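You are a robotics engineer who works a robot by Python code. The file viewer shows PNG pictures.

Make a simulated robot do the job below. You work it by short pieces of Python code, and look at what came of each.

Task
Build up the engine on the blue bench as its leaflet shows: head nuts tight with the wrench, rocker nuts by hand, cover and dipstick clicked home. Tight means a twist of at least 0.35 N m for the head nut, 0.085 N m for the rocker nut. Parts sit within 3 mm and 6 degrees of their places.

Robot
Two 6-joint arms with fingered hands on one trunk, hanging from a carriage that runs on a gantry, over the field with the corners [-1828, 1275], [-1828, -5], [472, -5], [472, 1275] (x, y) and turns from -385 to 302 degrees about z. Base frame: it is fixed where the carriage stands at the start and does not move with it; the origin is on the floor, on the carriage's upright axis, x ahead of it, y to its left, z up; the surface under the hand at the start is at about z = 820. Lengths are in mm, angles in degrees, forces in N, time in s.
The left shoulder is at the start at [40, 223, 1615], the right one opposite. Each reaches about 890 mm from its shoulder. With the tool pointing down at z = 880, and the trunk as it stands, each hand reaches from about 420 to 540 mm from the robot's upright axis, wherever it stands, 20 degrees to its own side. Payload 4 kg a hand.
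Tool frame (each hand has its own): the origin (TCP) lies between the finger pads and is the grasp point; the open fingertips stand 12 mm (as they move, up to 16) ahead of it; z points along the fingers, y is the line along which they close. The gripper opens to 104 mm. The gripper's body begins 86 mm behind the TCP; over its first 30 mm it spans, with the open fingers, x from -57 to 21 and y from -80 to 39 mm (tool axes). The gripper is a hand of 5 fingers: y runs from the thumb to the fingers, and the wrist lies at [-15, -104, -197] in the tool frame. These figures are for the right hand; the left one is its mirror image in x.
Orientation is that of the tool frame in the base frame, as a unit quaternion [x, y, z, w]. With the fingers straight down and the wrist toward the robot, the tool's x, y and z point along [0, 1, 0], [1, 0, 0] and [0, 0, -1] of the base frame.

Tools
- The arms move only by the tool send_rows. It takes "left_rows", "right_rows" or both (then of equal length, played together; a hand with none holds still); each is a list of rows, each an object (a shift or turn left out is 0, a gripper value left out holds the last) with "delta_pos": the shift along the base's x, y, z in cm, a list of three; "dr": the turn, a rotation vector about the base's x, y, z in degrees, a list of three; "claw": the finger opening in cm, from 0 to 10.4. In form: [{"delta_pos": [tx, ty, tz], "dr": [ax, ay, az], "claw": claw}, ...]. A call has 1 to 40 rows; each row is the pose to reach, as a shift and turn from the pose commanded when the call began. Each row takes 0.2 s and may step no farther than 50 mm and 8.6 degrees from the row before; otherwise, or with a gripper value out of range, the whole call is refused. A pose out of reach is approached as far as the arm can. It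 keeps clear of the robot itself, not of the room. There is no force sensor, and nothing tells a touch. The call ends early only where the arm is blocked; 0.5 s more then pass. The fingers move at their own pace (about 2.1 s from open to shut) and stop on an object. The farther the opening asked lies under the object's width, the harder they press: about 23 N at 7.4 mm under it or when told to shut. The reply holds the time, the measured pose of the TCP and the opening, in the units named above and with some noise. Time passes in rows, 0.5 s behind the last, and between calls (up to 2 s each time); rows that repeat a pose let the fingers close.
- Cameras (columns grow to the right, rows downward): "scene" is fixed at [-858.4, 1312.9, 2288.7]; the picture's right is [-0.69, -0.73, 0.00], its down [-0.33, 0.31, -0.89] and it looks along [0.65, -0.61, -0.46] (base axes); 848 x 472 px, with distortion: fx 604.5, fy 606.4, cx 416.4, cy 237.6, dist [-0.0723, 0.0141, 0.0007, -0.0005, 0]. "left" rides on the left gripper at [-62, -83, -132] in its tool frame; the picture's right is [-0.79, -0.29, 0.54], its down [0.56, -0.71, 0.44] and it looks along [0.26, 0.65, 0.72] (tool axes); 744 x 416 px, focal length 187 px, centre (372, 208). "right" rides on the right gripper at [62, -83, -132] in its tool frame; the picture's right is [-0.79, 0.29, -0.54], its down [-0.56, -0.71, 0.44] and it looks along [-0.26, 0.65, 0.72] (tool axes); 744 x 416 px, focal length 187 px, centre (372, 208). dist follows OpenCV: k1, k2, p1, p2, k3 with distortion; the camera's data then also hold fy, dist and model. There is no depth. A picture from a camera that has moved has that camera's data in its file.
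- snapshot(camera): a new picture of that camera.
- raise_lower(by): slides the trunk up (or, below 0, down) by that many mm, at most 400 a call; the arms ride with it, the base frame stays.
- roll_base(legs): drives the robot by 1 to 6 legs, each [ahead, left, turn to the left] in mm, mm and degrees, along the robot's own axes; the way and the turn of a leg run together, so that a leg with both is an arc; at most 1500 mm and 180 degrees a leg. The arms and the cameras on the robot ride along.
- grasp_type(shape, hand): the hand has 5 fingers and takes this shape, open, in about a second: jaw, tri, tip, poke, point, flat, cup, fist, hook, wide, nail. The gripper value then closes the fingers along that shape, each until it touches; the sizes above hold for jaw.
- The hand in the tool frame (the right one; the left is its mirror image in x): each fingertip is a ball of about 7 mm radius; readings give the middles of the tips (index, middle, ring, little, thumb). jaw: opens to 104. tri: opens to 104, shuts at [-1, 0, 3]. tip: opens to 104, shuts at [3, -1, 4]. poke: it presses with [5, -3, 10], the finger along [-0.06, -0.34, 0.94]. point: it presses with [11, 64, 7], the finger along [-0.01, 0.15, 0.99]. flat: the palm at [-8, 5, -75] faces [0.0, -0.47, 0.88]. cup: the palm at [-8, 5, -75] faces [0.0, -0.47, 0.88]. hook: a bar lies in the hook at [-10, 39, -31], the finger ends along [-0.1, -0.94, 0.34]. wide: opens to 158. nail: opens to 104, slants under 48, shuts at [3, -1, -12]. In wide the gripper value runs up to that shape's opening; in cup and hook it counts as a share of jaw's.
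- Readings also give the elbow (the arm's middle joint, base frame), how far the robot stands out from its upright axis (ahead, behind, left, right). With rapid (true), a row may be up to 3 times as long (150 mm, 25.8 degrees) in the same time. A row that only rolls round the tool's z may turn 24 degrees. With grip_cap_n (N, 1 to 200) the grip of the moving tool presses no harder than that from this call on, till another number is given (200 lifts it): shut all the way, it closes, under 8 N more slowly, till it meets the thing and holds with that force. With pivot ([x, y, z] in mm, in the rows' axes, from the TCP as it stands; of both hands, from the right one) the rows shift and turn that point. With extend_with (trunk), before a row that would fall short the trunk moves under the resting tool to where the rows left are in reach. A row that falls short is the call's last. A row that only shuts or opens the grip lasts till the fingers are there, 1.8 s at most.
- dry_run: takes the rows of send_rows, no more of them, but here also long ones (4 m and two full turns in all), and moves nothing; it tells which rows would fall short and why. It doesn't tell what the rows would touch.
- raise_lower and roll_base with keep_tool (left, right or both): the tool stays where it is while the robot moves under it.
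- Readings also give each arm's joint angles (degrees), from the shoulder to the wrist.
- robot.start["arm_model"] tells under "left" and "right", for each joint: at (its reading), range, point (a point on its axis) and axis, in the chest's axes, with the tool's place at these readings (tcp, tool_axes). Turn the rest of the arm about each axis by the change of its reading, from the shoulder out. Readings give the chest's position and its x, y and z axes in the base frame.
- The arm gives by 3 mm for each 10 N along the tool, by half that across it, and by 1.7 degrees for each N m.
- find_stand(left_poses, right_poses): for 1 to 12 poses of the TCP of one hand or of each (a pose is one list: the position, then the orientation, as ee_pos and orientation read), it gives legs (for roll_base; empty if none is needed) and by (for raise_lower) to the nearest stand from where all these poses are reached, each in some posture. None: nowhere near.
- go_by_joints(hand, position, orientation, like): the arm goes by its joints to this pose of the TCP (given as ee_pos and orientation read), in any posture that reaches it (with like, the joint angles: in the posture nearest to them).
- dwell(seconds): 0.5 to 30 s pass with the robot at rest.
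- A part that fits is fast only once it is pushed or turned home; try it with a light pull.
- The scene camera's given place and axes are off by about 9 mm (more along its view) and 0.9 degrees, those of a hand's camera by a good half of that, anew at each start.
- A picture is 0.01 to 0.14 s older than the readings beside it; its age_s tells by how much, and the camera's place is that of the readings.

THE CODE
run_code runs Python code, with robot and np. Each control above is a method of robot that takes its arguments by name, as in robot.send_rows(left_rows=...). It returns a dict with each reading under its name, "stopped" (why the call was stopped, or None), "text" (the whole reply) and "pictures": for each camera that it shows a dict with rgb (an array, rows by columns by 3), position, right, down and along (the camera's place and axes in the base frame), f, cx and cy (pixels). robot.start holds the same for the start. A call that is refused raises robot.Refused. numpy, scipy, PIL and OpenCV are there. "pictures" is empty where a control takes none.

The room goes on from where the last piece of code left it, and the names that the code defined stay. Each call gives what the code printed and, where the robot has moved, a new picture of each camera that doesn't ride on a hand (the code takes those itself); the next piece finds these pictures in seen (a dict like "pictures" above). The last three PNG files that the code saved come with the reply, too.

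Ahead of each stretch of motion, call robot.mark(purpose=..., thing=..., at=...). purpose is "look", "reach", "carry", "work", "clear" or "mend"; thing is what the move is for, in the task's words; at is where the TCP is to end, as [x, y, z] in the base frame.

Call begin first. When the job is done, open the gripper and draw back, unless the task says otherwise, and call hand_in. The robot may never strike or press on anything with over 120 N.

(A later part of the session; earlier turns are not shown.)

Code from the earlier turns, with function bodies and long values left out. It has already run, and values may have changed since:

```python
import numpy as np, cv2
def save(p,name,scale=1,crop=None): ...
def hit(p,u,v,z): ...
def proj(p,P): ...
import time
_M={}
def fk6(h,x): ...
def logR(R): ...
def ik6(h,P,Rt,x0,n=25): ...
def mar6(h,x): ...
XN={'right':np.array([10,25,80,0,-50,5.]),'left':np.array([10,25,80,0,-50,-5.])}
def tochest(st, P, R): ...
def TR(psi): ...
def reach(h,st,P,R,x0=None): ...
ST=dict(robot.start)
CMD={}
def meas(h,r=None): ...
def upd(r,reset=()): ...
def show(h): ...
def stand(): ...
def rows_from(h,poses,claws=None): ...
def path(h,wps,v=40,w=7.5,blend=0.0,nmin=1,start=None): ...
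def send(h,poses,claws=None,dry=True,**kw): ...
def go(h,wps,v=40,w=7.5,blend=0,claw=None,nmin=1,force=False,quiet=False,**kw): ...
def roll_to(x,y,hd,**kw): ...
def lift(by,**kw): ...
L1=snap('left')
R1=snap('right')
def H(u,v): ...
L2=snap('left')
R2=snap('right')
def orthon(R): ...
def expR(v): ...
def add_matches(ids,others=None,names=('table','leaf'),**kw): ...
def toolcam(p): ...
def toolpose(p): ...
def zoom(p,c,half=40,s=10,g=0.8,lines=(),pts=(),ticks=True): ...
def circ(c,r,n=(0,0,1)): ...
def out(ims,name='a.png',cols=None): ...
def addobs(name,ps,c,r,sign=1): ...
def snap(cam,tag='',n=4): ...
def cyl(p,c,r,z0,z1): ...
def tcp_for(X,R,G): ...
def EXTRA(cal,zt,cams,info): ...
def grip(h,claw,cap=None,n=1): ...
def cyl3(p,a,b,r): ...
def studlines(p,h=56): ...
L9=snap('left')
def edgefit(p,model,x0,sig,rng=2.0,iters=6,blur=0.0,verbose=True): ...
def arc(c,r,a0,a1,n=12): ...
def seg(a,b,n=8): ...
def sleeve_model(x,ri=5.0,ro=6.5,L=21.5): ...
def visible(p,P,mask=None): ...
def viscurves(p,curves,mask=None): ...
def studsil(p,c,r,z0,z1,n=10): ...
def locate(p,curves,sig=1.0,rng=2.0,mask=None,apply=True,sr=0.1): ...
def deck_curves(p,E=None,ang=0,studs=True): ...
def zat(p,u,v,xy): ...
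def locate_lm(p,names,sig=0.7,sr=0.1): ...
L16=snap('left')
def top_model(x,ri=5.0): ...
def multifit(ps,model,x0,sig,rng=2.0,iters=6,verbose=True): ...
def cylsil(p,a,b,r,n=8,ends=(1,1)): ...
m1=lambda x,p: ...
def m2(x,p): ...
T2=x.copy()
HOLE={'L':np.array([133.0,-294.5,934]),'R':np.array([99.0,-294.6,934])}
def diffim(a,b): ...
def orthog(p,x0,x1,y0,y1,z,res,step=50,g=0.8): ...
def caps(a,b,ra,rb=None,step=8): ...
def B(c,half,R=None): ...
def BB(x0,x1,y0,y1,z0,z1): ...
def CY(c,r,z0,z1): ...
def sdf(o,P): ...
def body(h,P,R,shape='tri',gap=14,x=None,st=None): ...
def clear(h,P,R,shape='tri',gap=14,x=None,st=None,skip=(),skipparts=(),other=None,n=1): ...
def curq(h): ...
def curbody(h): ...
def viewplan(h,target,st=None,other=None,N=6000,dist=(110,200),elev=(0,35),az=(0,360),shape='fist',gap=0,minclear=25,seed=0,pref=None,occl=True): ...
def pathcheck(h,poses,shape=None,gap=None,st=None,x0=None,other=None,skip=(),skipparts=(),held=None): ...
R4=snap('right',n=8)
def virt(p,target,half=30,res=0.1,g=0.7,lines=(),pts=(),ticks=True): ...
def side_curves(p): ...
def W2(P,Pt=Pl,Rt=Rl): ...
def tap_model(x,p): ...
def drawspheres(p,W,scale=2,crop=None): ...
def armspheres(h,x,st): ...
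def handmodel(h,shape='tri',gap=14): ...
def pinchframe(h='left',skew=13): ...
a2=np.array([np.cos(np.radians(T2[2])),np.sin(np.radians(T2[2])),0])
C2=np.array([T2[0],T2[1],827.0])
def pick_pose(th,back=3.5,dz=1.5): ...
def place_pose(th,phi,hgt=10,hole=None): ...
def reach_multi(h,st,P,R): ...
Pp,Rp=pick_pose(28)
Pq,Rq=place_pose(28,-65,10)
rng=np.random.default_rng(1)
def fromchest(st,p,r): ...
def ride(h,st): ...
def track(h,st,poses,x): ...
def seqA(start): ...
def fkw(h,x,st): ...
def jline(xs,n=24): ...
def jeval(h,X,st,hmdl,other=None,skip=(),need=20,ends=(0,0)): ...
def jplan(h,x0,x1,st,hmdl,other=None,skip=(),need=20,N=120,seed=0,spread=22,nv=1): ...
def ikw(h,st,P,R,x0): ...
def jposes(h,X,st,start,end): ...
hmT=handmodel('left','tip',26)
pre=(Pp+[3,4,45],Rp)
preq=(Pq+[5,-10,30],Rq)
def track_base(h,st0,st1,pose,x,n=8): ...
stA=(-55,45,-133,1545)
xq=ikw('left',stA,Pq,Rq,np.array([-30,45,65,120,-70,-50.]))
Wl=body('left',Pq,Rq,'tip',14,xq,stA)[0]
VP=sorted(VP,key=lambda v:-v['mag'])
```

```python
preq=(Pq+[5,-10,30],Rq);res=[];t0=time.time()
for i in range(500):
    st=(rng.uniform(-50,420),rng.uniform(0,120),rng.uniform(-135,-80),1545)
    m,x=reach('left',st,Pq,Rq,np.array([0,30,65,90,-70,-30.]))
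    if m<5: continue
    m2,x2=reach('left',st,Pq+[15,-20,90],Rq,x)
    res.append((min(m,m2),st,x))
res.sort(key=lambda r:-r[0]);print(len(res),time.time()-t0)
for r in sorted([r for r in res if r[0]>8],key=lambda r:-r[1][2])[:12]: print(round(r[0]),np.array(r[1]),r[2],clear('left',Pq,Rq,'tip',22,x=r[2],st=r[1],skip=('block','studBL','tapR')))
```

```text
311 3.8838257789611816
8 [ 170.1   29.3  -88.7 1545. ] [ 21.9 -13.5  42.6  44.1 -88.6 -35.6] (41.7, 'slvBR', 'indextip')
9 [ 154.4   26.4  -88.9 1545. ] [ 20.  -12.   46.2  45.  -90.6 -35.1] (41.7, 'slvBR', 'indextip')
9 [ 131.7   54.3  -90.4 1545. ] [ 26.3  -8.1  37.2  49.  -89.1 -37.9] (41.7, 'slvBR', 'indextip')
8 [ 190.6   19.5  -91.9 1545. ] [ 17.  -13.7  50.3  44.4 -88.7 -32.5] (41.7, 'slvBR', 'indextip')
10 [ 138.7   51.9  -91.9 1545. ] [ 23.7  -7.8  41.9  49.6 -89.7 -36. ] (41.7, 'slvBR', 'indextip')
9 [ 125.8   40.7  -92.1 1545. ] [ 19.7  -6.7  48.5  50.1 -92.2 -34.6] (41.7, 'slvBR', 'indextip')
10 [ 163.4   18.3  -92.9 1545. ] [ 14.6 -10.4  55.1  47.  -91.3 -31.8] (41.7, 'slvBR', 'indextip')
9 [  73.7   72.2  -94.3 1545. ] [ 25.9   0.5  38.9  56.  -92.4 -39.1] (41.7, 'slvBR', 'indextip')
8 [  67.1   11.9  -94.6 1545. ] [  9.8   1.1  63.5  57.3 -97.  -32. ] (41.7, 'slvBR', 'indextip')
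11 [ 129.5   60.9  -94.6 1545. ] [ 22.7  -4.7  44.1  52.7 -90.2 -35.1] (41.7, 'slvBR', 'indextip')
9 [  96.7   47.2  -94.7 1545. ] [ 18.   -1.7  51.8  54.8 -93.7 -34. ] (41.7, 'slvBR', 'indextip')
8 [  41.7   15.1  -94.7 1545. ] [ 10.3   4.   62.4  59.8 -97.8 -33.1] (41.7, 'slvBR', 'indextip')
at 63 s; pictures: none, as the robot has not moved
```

```python
stB=(115,40,-97,1545)
xqB=reach('left',stB,Pq,Rq,np.array([0,30,65,90,-70,-30.]));print(xqB,track_base('left',stA,stB,preq,ikw('left',stA,*preq,xq)))
Wl=body('left',Pq,Rq,'tip',14,xqB[1],stB)[0]
VP=viewplan('right',HOLE['L']+[0,0,8],st=stB,other=Wl,az=(132,152),elev=(12,30),dist=(150,260),N=2500,shape='jaw',gap=30,minclear=35)
VP=sorted(VP,key=lambda v:-v['mag'])
def ridecheck(h,x,sts,shape,gap,other=None):
    hmdl=handmodel(h,shape,gap);w=(999,)
    for a,b in zip(sts[:-1],sts[1:]):
        for s in np.linspace(0,1,7):
            st=tuple(np.array(a)*(1-s)+np.array(b)*s);c=clear(h,*fkw(h,x,st),hmdl,x=x,st=st,other=other)
            if c[0]<w[0]: w=c
    return w
for i,v in enumerate(VP[:10]): print(i,v['P'],'z',v['R'][:,2],'az %.0f el %.0f d %.0f m %.0f mag %.2f'%(v['az'],v['el'],v['d'],v['m'],v['mag']),v['c'],np.round(v['px']),v['x'],ridecheck('right',v['x'],[stand(),stA,stB],'jaw',30))
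```

```text
(np.float64(18.63324225285857), array([ 14.4,  -1.8,  57.3,  55.5, -93. , -31.3])) (np.float64(17.882203447469834), array([ 12.7,  -1.2,  65.9,  56.6, -97.1, -25.7]))
0 [  46.1 -311.5 1095.2] z [ 0.1 -1.   0.1] az 139 el 15 d 166 m 8 mag 2.15 (36.8, 'studFR', 'camera') [92. 89.] [-21.5 -14.7  69.7 -51.1  75.  -33.1] (36.8, 'studFR', 'camera')
1 [ 169.3 -240.  1083.7] z [ 0.8 -0.6  0.1] az 151 el 29 d 156 m 12 mag 2.10 (43.6, 'studFR', 'camera') [106. 179.] [ -17.   -11.3   77.4 -102.8   92.6  -36.2] (43.6, 'studFR', 'camera')
2 [  34.4 -309.2 1094.5] z [ 0.1 -1.   0.1] az 143 el 12 d 176 m 11 mag 2.03 (47.9, 'tube', 'camera') [90. 92.] [-19.5 -11.6  67.5 -50.1  78.9 -29.1] (47.9, 'tube', 'camera')
3 [  62.  -356.6 1099.1] z [ 0.2 -1.  -0.2] az 152 el 28 d 179 m 10 mag 2.01 (61.2, 'studFR', 'camera') [88. 95.] [ -20.6   -7.3  103.6  101.9  -55.6 -161.9] (61.2, 'studFR', 'camera')
4 [ 165.  -195.4 1064.2] z [ 0.9 -0.5  0.2] az 150 el 27 d 165 m 14 mag 1.99 (45.2, 'studFR', 'thumb') [103. 180.] [ -19.5   -8.9   78.6 -109.2   96.1  -53.5] (45.1, 'studFR', 'index')
5 [  15.7 -361.2 1057.5] z [-0.1 -0.9 -0.4] az 140 el 27 d 173 m 11 mag 1.98 (38.2, 'studFR', 'camera') [113.  84.] [ -26.1  -12.   105.7  100.5  -32.6 -154.6] (38.2, 'studFR', 'camera')
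6 [  65.4 -371.7 1044.3] z [ 0.6 -0.7 -0.3] az 151 el 21 d 161 m 22 mag 1.98 (36.9, 'headtop', 'arm') [123. 281.] [  -7.    -1.1   76.5  121.5  -63.8 -133. ] (36.9, 'headtop', 'arm')
7 [  22.5 -385.3 1005.5] z [ 0.2 -0.8 -0.5] az 150 el 14 d 155 m 20 mag 1.97 (44.7, 'tube', 'camera') [147. 118.] [ -13.5   -2.7   84.4  118.5  -42.7 -147.6] (19.3, 'headtop', 'thumbtip')
8 [ 100.1 -310.  1087.1] z [ 0.5 -0.9  0.1] az 152 el 14 d 152 m 13 mag 1.96 (40.4, 'tube', 'camera') [149. 146.] [-13.1 -10.3  63.2 -69.8  84.9 -28.3] (31.0, 'headtop', 'camera')
9 [  84.  -310.3 1110.7] z [ 0.2 -1.   0.1] az 144 el 23 d 174 m 9 mag 1.94 (45.0, 'studFR', 'camera') [111.  98.] [-22.9 -14.1  78.1 -68.7  72.  -29.6] (45.0, 'studFR', 'camera')
at 63 s; pictures: none, as the robot has not moved
```

```python
XOBS=VP[6]['x']
def send2(pl,pr,cl=None,cr=None,**kw):
    n=max(len(pl),len(pr));pl=pl+[pl[-1]]*(n-len(pl));pr=pr+[pr[-1]]*(n-len(pr))
    for i in range(0,n,40):
        a=pl[i:i+40];b=pr[i:i+40]
        r=robot.send_rows(left_rows=rows_from('left',a,[cl]*len(a)),right_rows=rows_from('right',b,[cr]*len(b)),**kw)
        CMD['left']=a[-1];CMD['right']=b[-1];upd(r)
        if r.get('stopped'):
            print(r['text']);CMD['left']=meas('left');CMD['right']=meas('right');break
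    show('left');show('right');return r
Hh=(np.array([268,-318,1000.]),TR(-22))
pl=path('left',[((190,-295,1035),TR(-80)),Hh],blend=20);c=pathcheck('left',pl,'tip',30,other=curbody('right'));print(c)
m0,x0=track_base('left',stand(),stA,Hh,c['x']);print(m0,x0)
a=path('left',[(Pp+[25,15,100],Rp@expR([0,0,0])),(Pp+[3,4,45],Rp),(Pp,Rp)],start=Hh,blend=10);print(pathcheck('left',a,'tip',26,st=stA,x0=x0,skip=('table',)))
xp=ikw('left',stA,Pp+[3,3,35],Rp,XN['left']+[0,0,0,0,-30,100]);A=jplan('left',x0,xp,stA,hmT,N=60);print(xp,A['worst'],A['L'])
Pr=fkw('right',XOBS,stand());print(Pr[0])
pr=path('right',[Pr],nmin=len(pl));print(pathcheck('right',pr,other=curbody('left')))
```

```text
{'margin': 15.3, 'clear': (24.0, 'studBL', 'thumbtip', 4), 'jump': 8, 'n': 17, 'x': array([  9.4,  -3.5,  82.4, -39.7, -83.8,  78.8])}
7.563972371103915 [-58.4  29.1 118.  -11.5 -82.8 137. ]
{'margin': 1.3, 'clear': (12.2, 'leaf', 'palm', 9), 'jump': 13, 'n': 10, 'x': array([ -1.9,  17.2,  47.7,   5.4, -95.5, 126. ])}
[  -9.    19.4   63.5    8.8 -104.4  127.7] (0.8333333333333357, (20.1, 'block', 'little'), 22) 7.769957913497142
[ -64.4 -207.2 1014.3]
{'margin': 12.8, 'clear': (50.7, 'headtop', 'thumb', 11), 'jump': 4, 'n': 17, 'x': array([  -7. ,   -1.1,   76.5,  121.5,  -63.8, -133. ])}
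at 63 s; pictures: none, as the robot has not moved
```

```python
robot.mark(purpose='reach',thing='second tappet',at=[209,-354,833])
r=robot.grasp_type(shape='tip',hand='left');upd(r);print(ST['left_fingertips'],ST['left_finger_gap'])
r=send2(pl,pr,cl=26)
print(ST['left_fingertips'])
L29=snap('left')
r=lift(stA[3]-stand()[3],keep_tool='left')
r=roll_to(*stA[:3],keep_tool='left');print(r['text'])
L30=snap('left');save(L29,'a.png',2);save(L30,'b.png',2)
```

```text
[[-10.5, 56.5, 4.4], [10.5, -3.2, -46.1], [26.4, -7.0, -56.1], [41.5, -9.7, -62.8], [0.3, -57.3, 2.1]] 101.6
left t 68.0 P [ 267.9 -318.4  999.3] err [-0.1 -0.4 -0.7] rerr [-0.2  0.1  0.1] psi -21.9 tilt 0.3 gap 24.9 q [  9.3  -3.4  82.4 -39.5 -83.8  79. ]
right t 68.0 P [ -65.7 -205.9 1013.7] err [-1.3  1.3 -0.6] rerr [ 0.1 -0.2  0.1] psi -43.0 tilt 70.9 gap 29.4 q [  -7.    -0.9   76.2  121.7  -64.1 -133. ]
[[-6.3, 18.2, 4.2], [9.7, -4.0, -47.2], [26.8, -6.3, -55.5], [41.5, -9.7, -62.8], [-0.2, -21.0, 3.2]]
stand [  -2.9  202.3  -98.9 1543.4]
stand [ -54.6   42.9 -132.9 1543. ]
t: 74.6
left_ee_pos: [268.5, -318.8, 1000.0]
left_orientation: [0.829, 0.559, 0.003, -0.001]
left_finger_gap: 24.9
left_shape: tip
left_fingertips: [[-6.3, 18.2, 4.2], [9.7, -4.0, -47.2], [26.8, -6.3, -55.5], [41.5, -9.7, -62.8], [-0.2, -21.0, 3.2]]
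left_joint angles: [-58.5, 29.4, 0.0, 118.5, -11.2, -83.3, 136.8]
left_elbow: [369.0, -77.3, 1358.8]
right_ee_pos: [-335.2, -259.1, 1043.5]
right_orientation: [0.81, 0.093, -0.021, 0.579]
right_finger_gap: 29.4
right_shape: jaw
right_fingertips: [[6.7, 22.6, 4.6], [-9.8, 21.9, 4.1], [-28.0, 22.0, 0.2], [-48.6, 22.5, -12.3], [0.0, -22.8, 2.9]]
right_joint angles: [-7.3, -1.0, 0.0, 77.2, 121.3, -63.8, -132.4]
right_elbow: [-231.7, 173.2, 1198.3]
trunk travel left (down, up): [-716.0, 84.0]
robot x, y, heading: [-55.4, 43.6, -132.7]
stands out: [456.0, 277.0, 531.0, 279.0]
chest position: [-54.6, 42.9, 1543.0]
chest axes: [[-0.6807, -0.7326, 0.0001], [0.7326, -0.6807, -0.0001], [0.0001, 0.0, 1.0]]
at 75 s; pictures: scene, a.png, b.png
```

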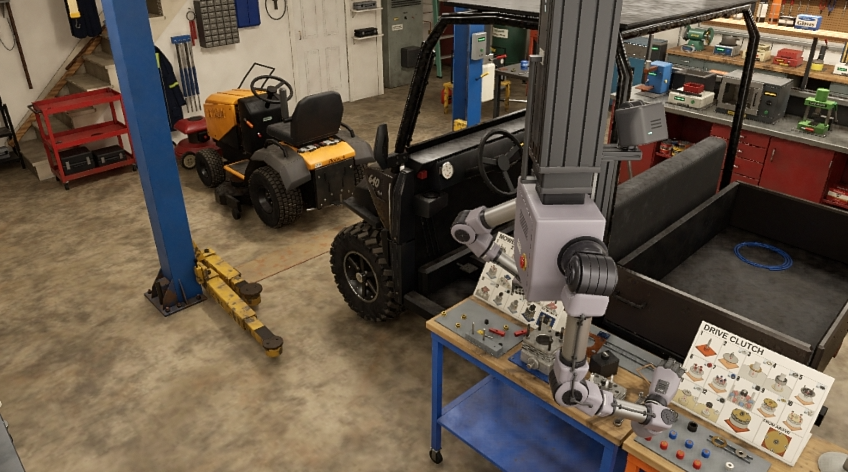

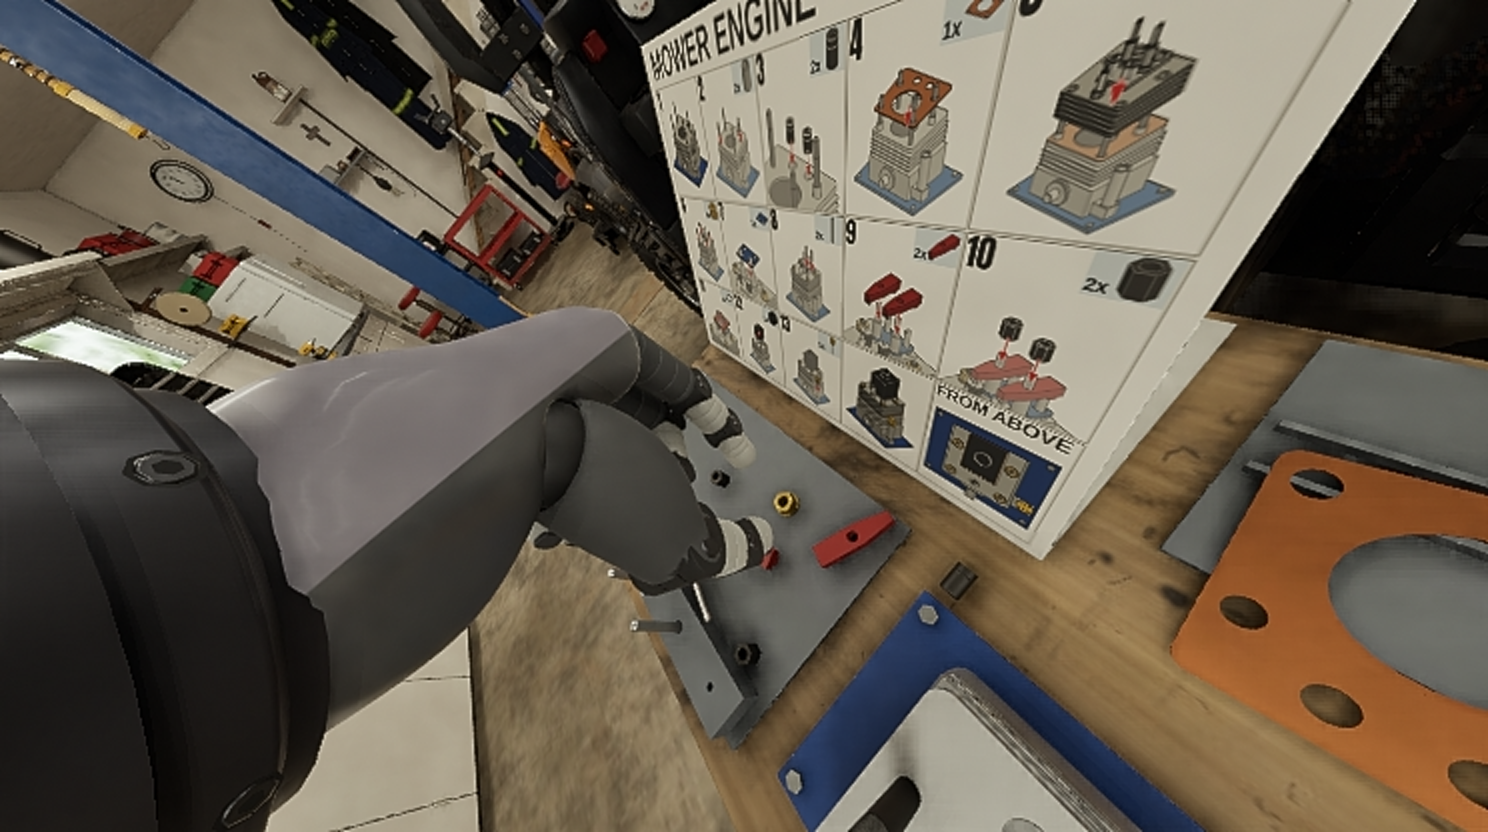

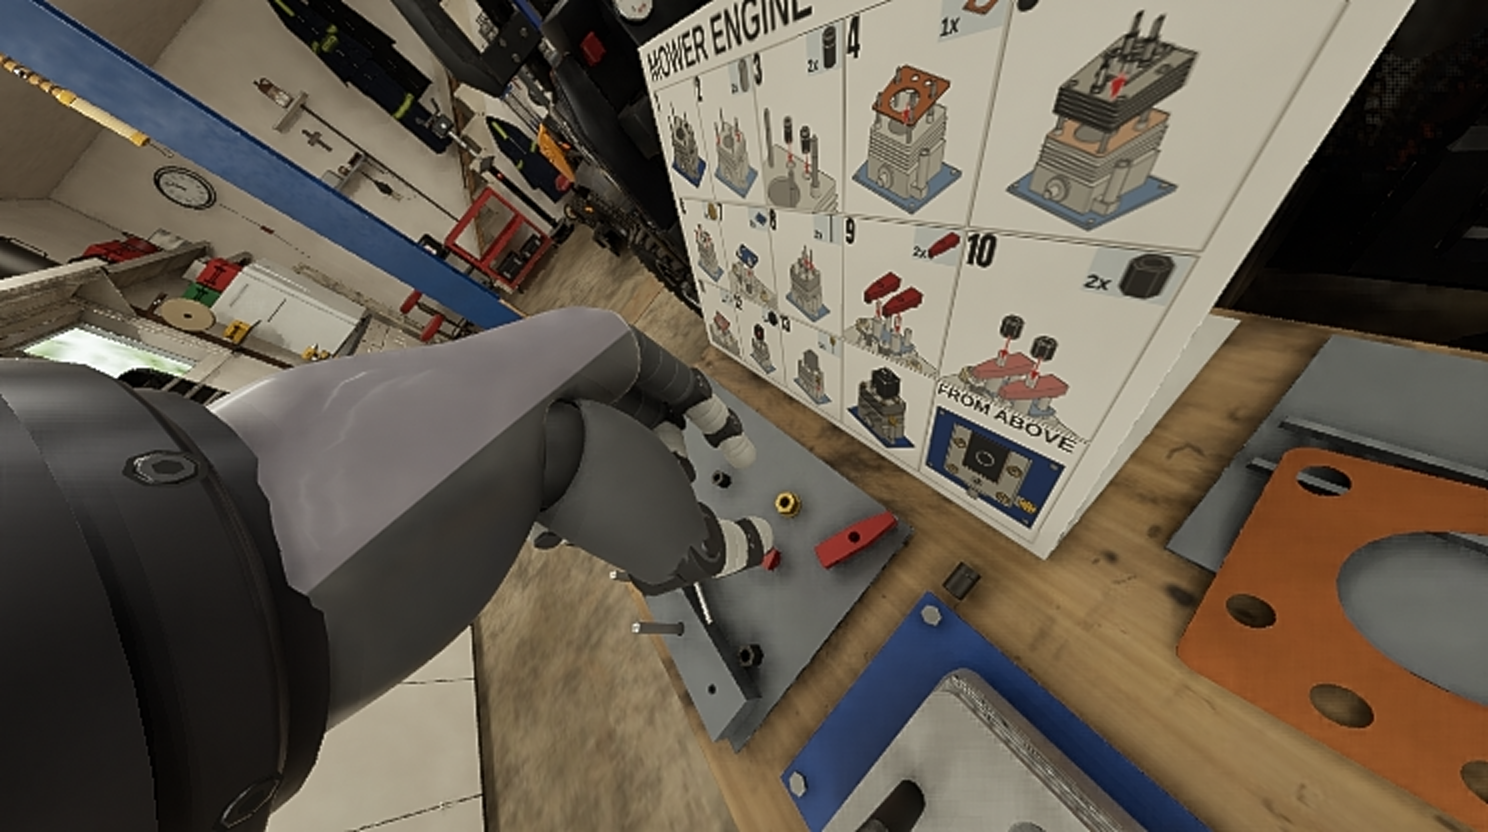

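```python
def jgo(h,goal,xg=None,shape=None,gap=None,claw=None,skip=(),need=20,tail=(),head=(),v=40,w=7.5,N=80,held=None,run=True,nv=1,blend=6,spread=22,**kw):
    """joint-space path to goal=(P,R), with optional straight head and tail waypoints"""
    st=stand();shape=shape or ST[h+'_shape'];gap=ST[h+'_finger_gap'] if gap is None else gap
    hmdl=handmodel(h,shape if shape in('tri','jaw','fist') else 'tip',gap) if isinstance(shape,str) else shape
    if held is not None: hmdl=(np.vstack([hmdl[0],held]),np.r_[hmdl[1],['held']*len(held)])
    o=curbody('left' if h=='right' else 'right');x0=curq(h);start=CMD[h]
    if head: x0=track(h,st,path(h,list(head)),x0)[2];start=(np.array(head[-1][0],float),head[-1][1])
    x1=ikw(h,st,*goal,x0 if xg is None else xg)
    A=jplan(h,x0,x1,st,hmdl,other=o,skip=skip,need=need,N=N,nv=nv,spread=spread)
    poses=path(h,list(head)+jposes(h,A['X'],st,start,(np.array(goal[0],float),goal[1]))+list(tail),v,w,blend)
    c=pathcheck(h,poses,hmdl,other=o,skip=skip);print('plan',A['worst'],c)
    if run:
        assert c['margin']>1 and A['worst'][0]>-need*0.5
        send(h,poses,None if claw is None else [claw]*len(poses),**kw);show(h)
    return poses
jgo('left',(Pp+[2,2,28],Rp),xg=xp,gap=26,claw=26)
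L31=snap('left');print(ST['left_fingertips'])
x=multifit([L31],m2,T2,[2,2,5,0.3,0.1]);print(toolpose(L31)[0])
save(L31,'a.png',2)
out([zoom(L31,proj(L31,C2)[0],30,12,g=0.6,lines=[c for c,_ in m2(x,L31)])],'b.png')
```

```text
plan (1.2333333333333307, (20.7, 'block', 'little'), 22) {'margin': 11.6, 'clear': (14.8, 'block', 'little', 7), 'jump': 10, 'n': 8, 'x': array([  -8.2,   18.8,   61.8,    8. , -103.4,  127.5])}
left t 76.7 P [ 210.5 -351.2  860.4] err [-0.1  0.6 -0.7] rerr [-0.1  0.1 -0.3] psi 11.5 tilt 27.9 gap 24.9 q [  -8.3   18.9   62.1    8.1 -103.3  127.3]
[[-6.3, 18.2, 4.2], [9.7, -4.0, -47.2], [26.8, -6.3, -55.5], [41.5, -9.7, -62.8], [-0.2, -21.0, 3.2]]
Traceback (most recent call last):
  File "code66", line 19, in <module>
    x=multifit([L31],m2,T2,[2,2,5,0.3,0.1]);print(toolpose(L31)[0])
  File "code37", line 9, in multifit
    for P,sg in model(x,p):
                ~~~~~^^^^^
TypeError: 'numpy.float64' object is not callable
at 77 s; pictures: scene
```

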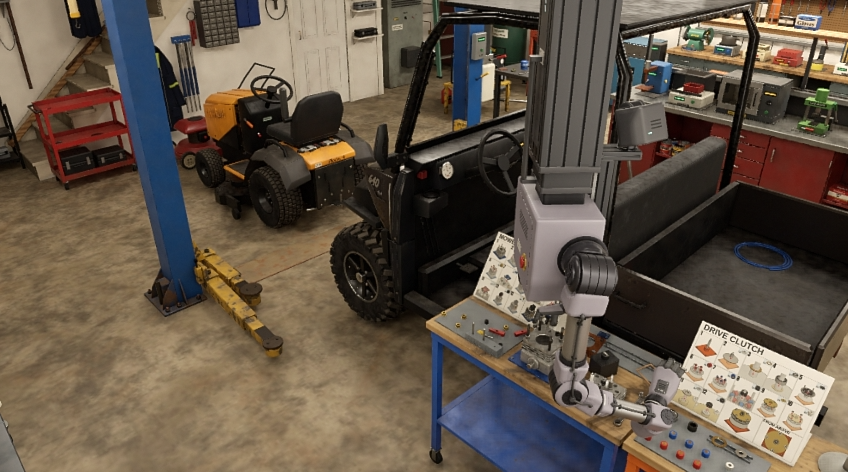

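```python
def lying_model(x,p):
    d=np.array([np.cos(np.radians(x[2])),np.sin(np.radians(x[2])),0]);c=np.array([x[0],x[1],x[5]])
    return cylsil(p,c-d*x[3]/2,c+d*x[3]/2,x[4])
x=multifit([L29,L30,L31],lying_model,np.r_[T2,827],[2,2,5,0.5,0.1,1]);print(toolpose(L31)[0])
save(L31,'a.png',2)
out([zoom(L31,proj(L31,C2)[0],30,12,g=0.6,lines=[c for c,_ in lying_model(x,L31)])],'b.png')
```

```text
fit [ 208.58 -350.98   88.54   21.11    6.77  826.69] sd [0.08 0.09 0.47 0.17 0.05 0.18] med [0.11 0.13 0.17]
[ 210.8 -350.3  861. ]
at 77 s; pictures: a.png, b.png
```

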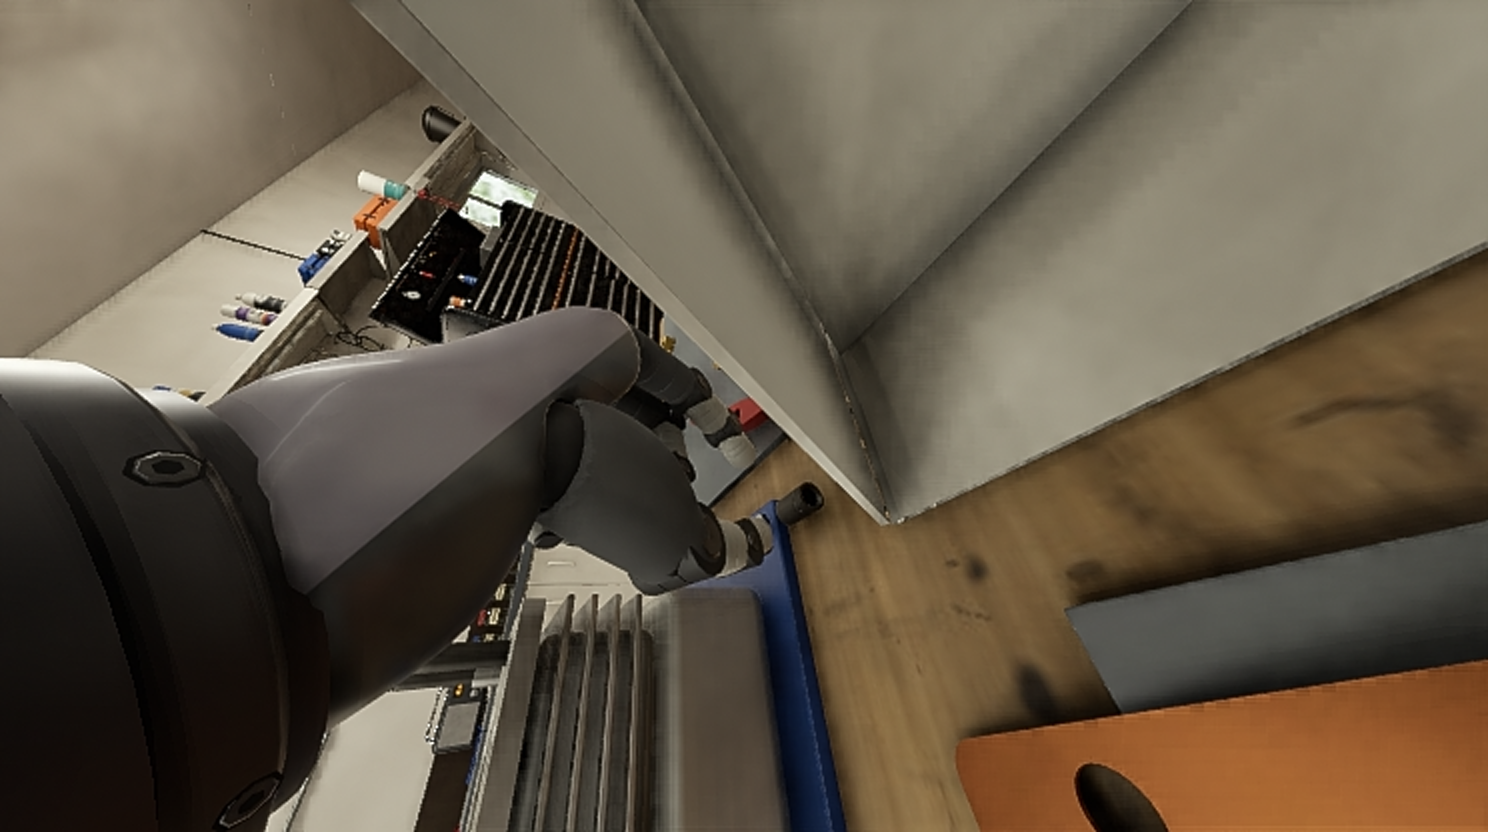

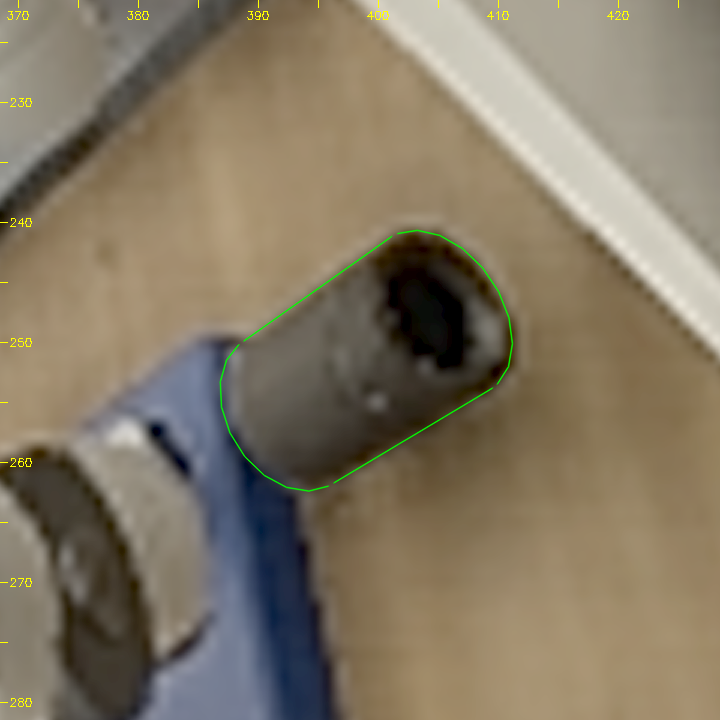

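```python
C2=np.array([208.6,-351.1,826.7])
Pp,Rp=pick_pose(28,back=3.3,dz=0.9)
r=go('left',[(Pp+[0,-0.5,0],Rp)],v=10)
L32=snap('left')
r=grip('left',0,4,n=2)
L33=snap('left');print(toolpose(L33)[0])
out([zoom(p,(372,245),24,15,g=0.6) for p in (L32,L33)],'b.png')
```

```text
left t 77.9 P [ 210.4 -354.2  835.1] err [ 1.5 -0.4  2.9] rerr [-0.1  0.1 -0.3] psi 11.5 tilt 27.9 gap 25.7 q [ -2.8  17.2  49.7   5.4 -96.3 125.9]
gap 12.2 tips [[-6.9, 13.5, 4.4], [9.7, -4.0, -47.2], [0.1, -14.0, 3.6]] t 78.8
[ 212.1 -352.3  835.7]
at 79 s; pictures: scene, b.png
```

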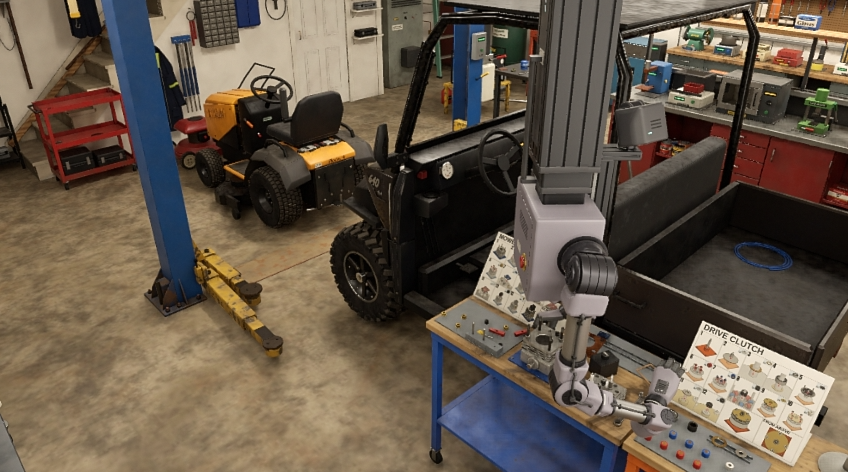

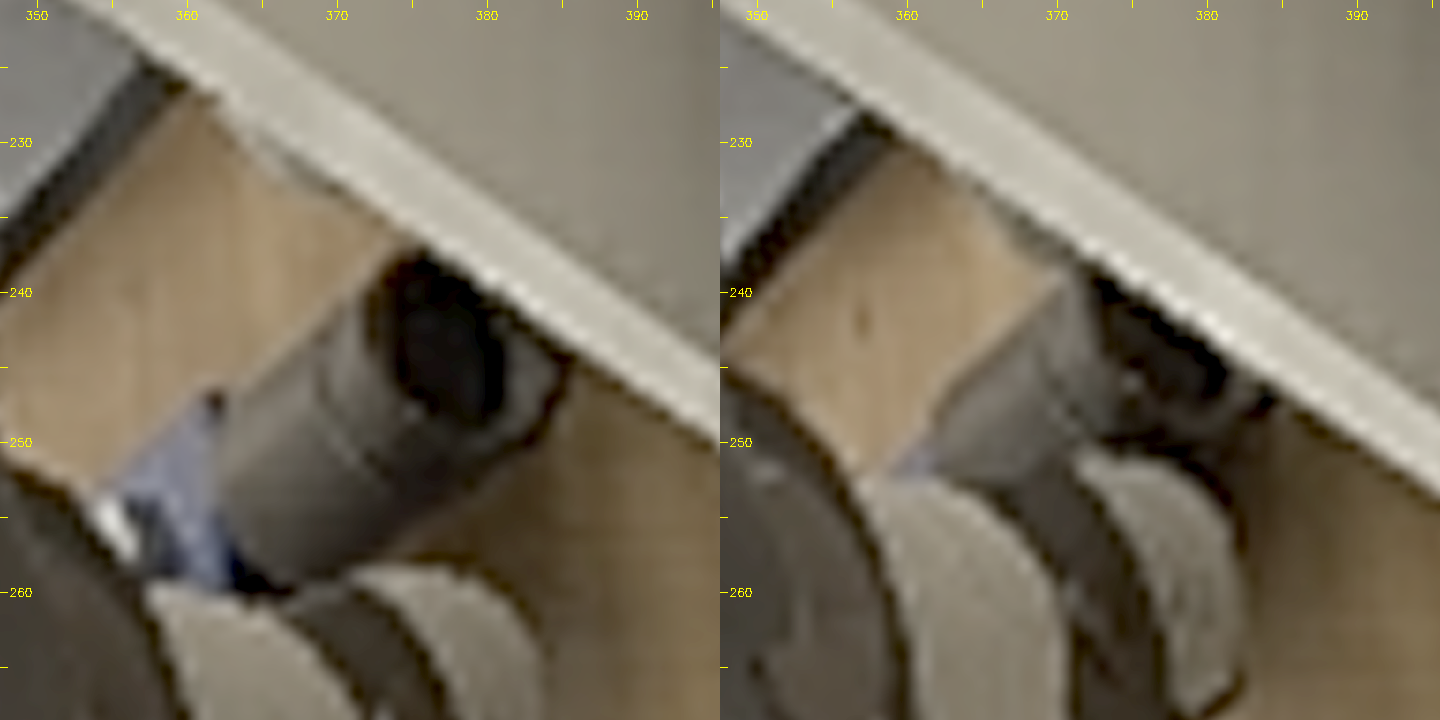

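```python
P,R=CMD['left']
r=send('left',[(P+[0,0,2.2],R)]*3,[0]*3,grip_cap_n=4);show('left');print(ST['left_fingertips'])
L34=snap('left')
robot.mark(purpose='carry',thing='second tappet',at=[135,-299,943])
r=go('left',[(P+[2,3,16],R)],v=8);print(ST['left_fingertips'])
L35=snap('left')
out([zoom(p,(372,245),24,15,g=0.6) for p in (L34,L35)],'b.png')
```

```text
left t 79.7 P [ 209.6 -353.5  835.2] err [0.7 0.3 0.8] rerr [-0.2  0.2 -0.3] psi 11.4 tilt 27.8 gap 7.0 q [ -3.1  17.3  50.4   5.5 -96.6 126.1]
[[-6.3, 9.7, 4.9], [9.9, -2.5, -53.5], [25.1, -7.3, -60.6], [41.8, -9.2, -65.6], [1.7, -12.8, 3.4]]
left t 80.7 P [ 210.1 -350.6  847.6] err [-0.8  0.2 -0.6] rerr [-0.3  0.1 -0.3] psi 11.4 tilt 27.7 gap 6.7 q [  -6.5   18.1   57.4    6.8 -100.3  126.9]
[[-6.3, 9.7, 4.9], [10.2, -4.4, -52.8], [27.1, -5.3, -61.4], [41.6, -9.1, -67.7], [1.0, -12.5, 1.9]]
at 81 s; pictures: scene, b.png
```

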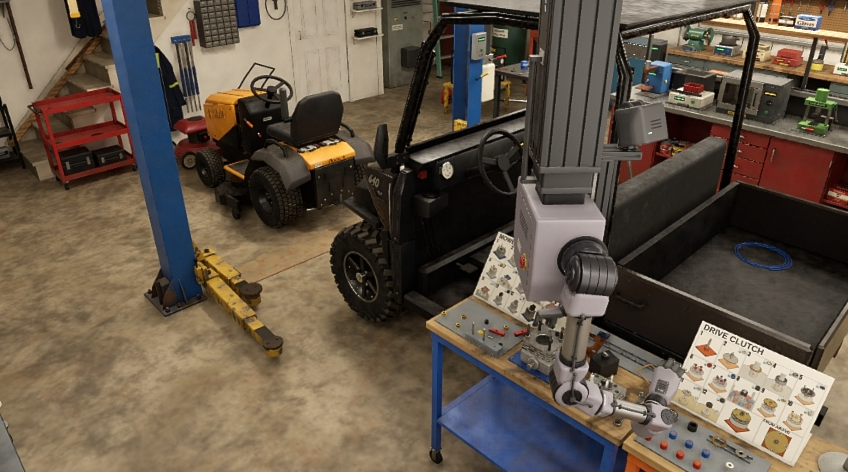

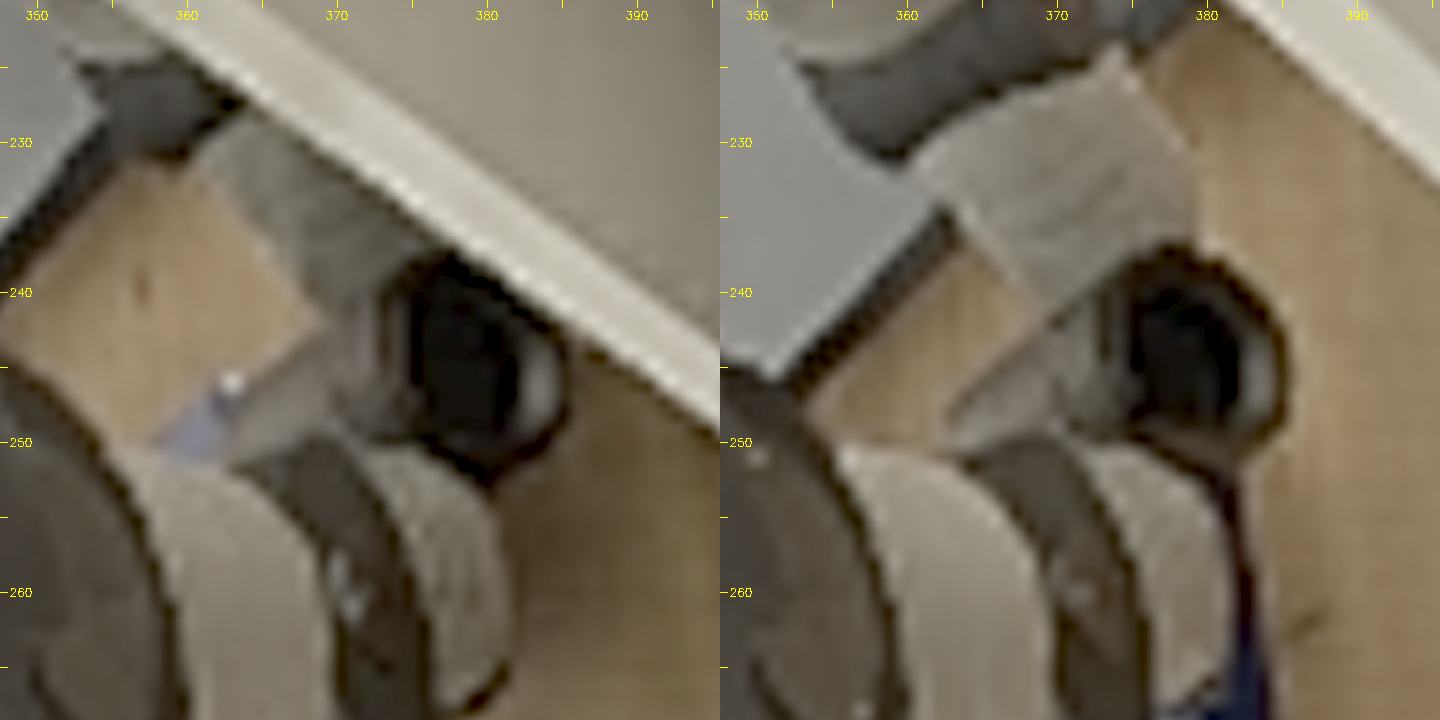

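```python
def axis_of(a,b): # azimuth and elevation in degrees
    a,b=np.radians([a,b]);return np.array([np.cos(a)*np.cos(b),np.sin(a)*np.cos(b),np.sin(b)])
def tapfit_model(x,p):
    c=x[:3];ax=axis_of(x[3],x[4]);v=c-p['position'];s=np.cross(ax,v);s/=np.linalg.norm(s);f=np.cross(s,ax)
    if s[1]<0: s=-s
    def ring(c,r,t0,t1,n): t=np.radians(np.linspace(t0,t1,n))[:,None];return c+r*(np.cos(t)*s+np.sin(t)*f)
    return [(ring(c,6.6,0,165,18),0),(seg(c+6.6*s+ax*1,c+6.6*s+ax*20,14),0),(ring(c+21*ax,6.6,-5,-35,4),0)]
Pt,Rt=toolpose(L34);ax0=Rt.T@a2;c0=Rt.T@(C2-a2*10.5-Pt);print(c0,ax0,np.degrees([np.arctan2(ax0[1],ax0[0]),np.arcsin(ax0[2])]),Pt)
q=toolcam(L35);x0=np.r_[c0,np.degrees([np.arctan2(ax0[1],ax0[0]),np.arcsin(ax0[2])])]
c0=hit(q,378.7,244.6,c0[2]);x0[:3]=c0
xf=multifit([q],tapfit_model,x0,[2,2,0.5,8,4],rng=2.5)
out([zoom(q,(372,245),18,20,g=0.6,lines=[c for c,_ in tapfit_model(xx,q)]+[circ(xx[:3]+5.5*axis_of(*xx[3:]),6.6,axis_of(*xx[3:]))]) for xx in (x0,xf)],'b.png')
ax=axis_of(*xf[3:]);tp=np.array(ST['left_fingertips'])
for t in (tp[0],tp[4]):
    d=t-xf[:3];print('along',d@ax,'radial',d-(d@ax)*ax,np.linalg.norm(d-(d@ax)*ax))
```

```text
[-10.7  -3.6   2. ] [0.9 0.2 0.5] [12.7 27.7] [ 209.8 -352.6  833.6]
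fit [-11.23  -3.66   1.91  16.07  28.45] sd [0.26 0.34 0.49 2.35 1.97] med [0.11]
along 8.840560762872027 radial [-2.5 11.2 -1.2] 11.551780296072058
along 8.174655817543092 radial [  5.3 -10.8  -3.9] 12.689320940179824
at 81 s; pictures: b.png
```

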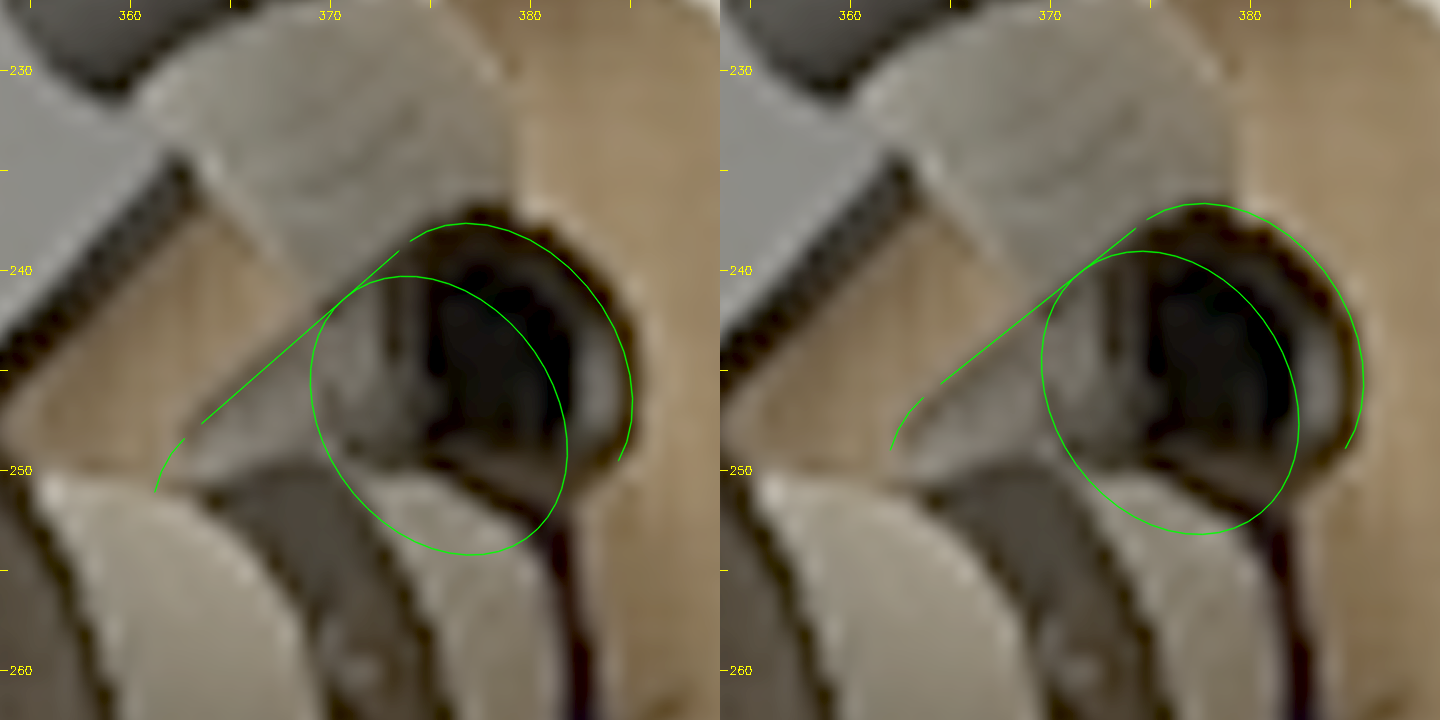

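```python
def upright_pose(foot_t,ax_t,foot_w,phi):
    e=np.array([0,0,-1.]);e=e-ax_t*(e@ax_t);e/=np.linalg.norm(e)
    E=np.array([np.cos(np.radians(phi)),np.sin(np.radians(phi)),0]);D=np.array([0,0,-1.])
    R=np.stack([D,E,np.cross(D,E)],1)@np.stack([ax_t,e,np.cross(ax_t,e)],1).T
    return np.array(foot_w,float)-R@foot_t,R
foot=xf[:3]+21*ax
for phi in (-60,-65,-70,-75):
    P,R=upright_pose(foot,ax,HOLE['L']+[0,0,-3.5],phi);print(phi,clear('left',P,R,'tip',20,n=4))
heldT=caps(xf[:3],foot,6.6)
P,R=CMD['left'];Pq,Rq=upright_pose(foot,ax,HOLE['L']+[0,0,6],-66)
poses=jgo('left',(Pq+[6,-12,22],Rq),xg=xq,gap=10,head=[(P+[12,2,35],R)],tail=[(Pq,Rq)],held=heldT,run=False,N=200,nv=2,need=18)
print(len(poses));print(np.array([p for p,_ in poses])[::3])
```

```text
-60 [(0.6, 'block', 'indextip'), (8.0, 'studBL', 'thumb'), (8.8, 'tapR', 'indextip'), (46.3, 'slvBR', 'indextip')]
-65 [(0.6, 'block', 'indextip'), (7.3, 'tapR', 'indextip'), (9.4, 'studBL', 'thumb'), (44.7, 'slvBR', 'indextip')]
-70 [(0.6, 'block', 'indextip'), (5.8, 'tapR', 'indextip'), (10.4, 'studBL', 'thumbtip'), (39.6, 'leaf', 'wrist')]
-75 [(0.6, 'block', 'indextip'), (4.5, 'tapR', 'indextip'), (11.5, 'studBL', 'thumbtip'), (28.2, 'leaf', 'wrist')]
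plan (-9.6, (7.4, 'leaf', 'camera'), 1) {'margin': 5.2, 'clear': (-0.6, 'block', 'held', 30), 'jump': 7, 'n': 31, 'x': array([-31.7,  45.9,  72.6, 123.3, -67.2, -43.5])}
31
[[ 217.3 -349.7  866.9]
 [ 240.3 -276.3  877. ]
 [ 258.1 -208.5  885.2]
 [ 272.8 -165.5  904.1]
 [ 281.7 -153.4  926.7]
 [ 280.6 -168.7  948.2]
 [ 266.3 -201.6  967.8]
 [ 238.1 -242.1  985.6]
 [ 199.3 -281.9  998. ]
 [ 159.1 -310.4  992. ]
 [ 135.6 -301.3  951.5]]
at 81 s; pictures: none, as the robot has not moved
```

```python
st=stand();hmH=handmodel('left','tip',10);hmH=(np.vstack([hmH[0],heldT]),np.r_[hmH[1],['held']*len(heldT)])
head=[(P+[2,6,22],R)];x0=track('left',st,path('left',head),curq('left'))[2]
goal=(Pq+[6,-12,22],Rq);x1=ikw('left',st,*goal,xq);o=curbody('right');cands=[]
for seed in range(5):
    A=jplan('left',x0,x1,st,hmH,other=o,need=18,N=220,nv=2,seed=seed,spread=30);cands.append(A);print(seed,A['worst'],A['L'])
A=min(cands,key=lambda A:A['L']+5*max(0,-A['worst'][0]))
poses=path('left',head+jposes('left',A['X'],st,head[-1],goal)+[(Pq,Rq)],40,7.8,6)
print(pathcheck('left',poses,'tip',10,other=o));print(np.array([p for p,_ in poses])[::3])
```

```text
0 (2.0, (10.2, 'block', 'little'), 0) 29.673754084224118
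1 (0.10000000000000142, (18.1, 'studBL', 'held'), 22) 34.728715784313295
2 (0.6999999999999993, (18.7, 'block', 'held'), 22) 24.634270424899352
3 (2.0, (10.2, 'block', 'little'), 0) 26.195810360503582
4 (-15.1, (2.9, 'block', 'held'), 4) 1000000000.0
{'margin': 6.8, 'clear': (10.5, 'tapR', 'indextip', 23), 'jump': 16, 'n': 24, 'x': array([-31.7,  45.9,  72.6, 123.3, -67.2, -43.5])}
[[ 212.2 -345.7  867.3]
 [ 152.6 -360.1  912.7]
 [ 113.4 -363.8  955.4]
 [  88.2 -358.   987.9]
 [  77.4 -346.6 1004.4]
 [  97.5 -344.   998.1]
 [ 148.6 -344.7  974.6]
 [ 145.9 -317.8  972.1]]
at 81 s; pictures: none, as the robot has not moved
```

```python
r=send('left',poses);show('left');print(ST['left_fingertips'])
L36=snap('left',n=8)
q=toolcam(L36);xf2=multifit([q],tapfit_model,xf,[2,2,0.5,8,4],rng=2.5)
Pl,Rl=locate(L36,deck_curves(L36));print('hole in tool',Rl.T@(HOLE['L']-Pl))
ax2=axis_of(*xf2[3:]);print('foot world',Pl+Rl@(xf2[:3]+21*ax2),'axis',Rl@ax2*100)
save(L36,'a.png',2)
out([zoom(q,(368,247),20,18,g=0.6,lines=[c for c,_ in tapfit_model(xf2,q)]),zoom(L36,(368,247),20,18,g=0.6,lines=[circ(HOLE['L'],7.25)])],'b.png')
```

```text
left t 86.0 P [ 136.8 -301.2  951.5] err [ 1.2  0.1 -0. ] rerr [0.2 0.  0.1] psi -139.8 tilt 61.8 gap 6.6 q [-31.6  45.6  72.2 123.3 -67.4 -43.6]
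[[-6.6, 11.1, 5.3], [10.4, -4.2, -53.4], [27.1, -5.3, -61.4], [41.6, -9.1, -67.7], [1.0, -12.5, 1.9]]
fit [-11.34  -3.91   1.98  20.12  29.65] sd [0.29 0.36 0.49 2.66 2.25] med [0.23]
fit [ 1.23  0.73 -0.3   0.06 -0.13  0.08] sd [0.2  0.24 0.34 0.08 0.08 0.05] n 189 / 199 med 0.21
tool by camera [ 135.6 -300.6  950.4] minus reading [-1.2  0.6 -1.1] minus cmd [ 0.   0.8 -1.1]
hole in tool [10.9  3.1 13.6]
foot world [ 131.8 -293.6  939.1] axis [ -6.2  -0.1 -99.8]
at 86 s; pictures: scene, a.png, b.png
```

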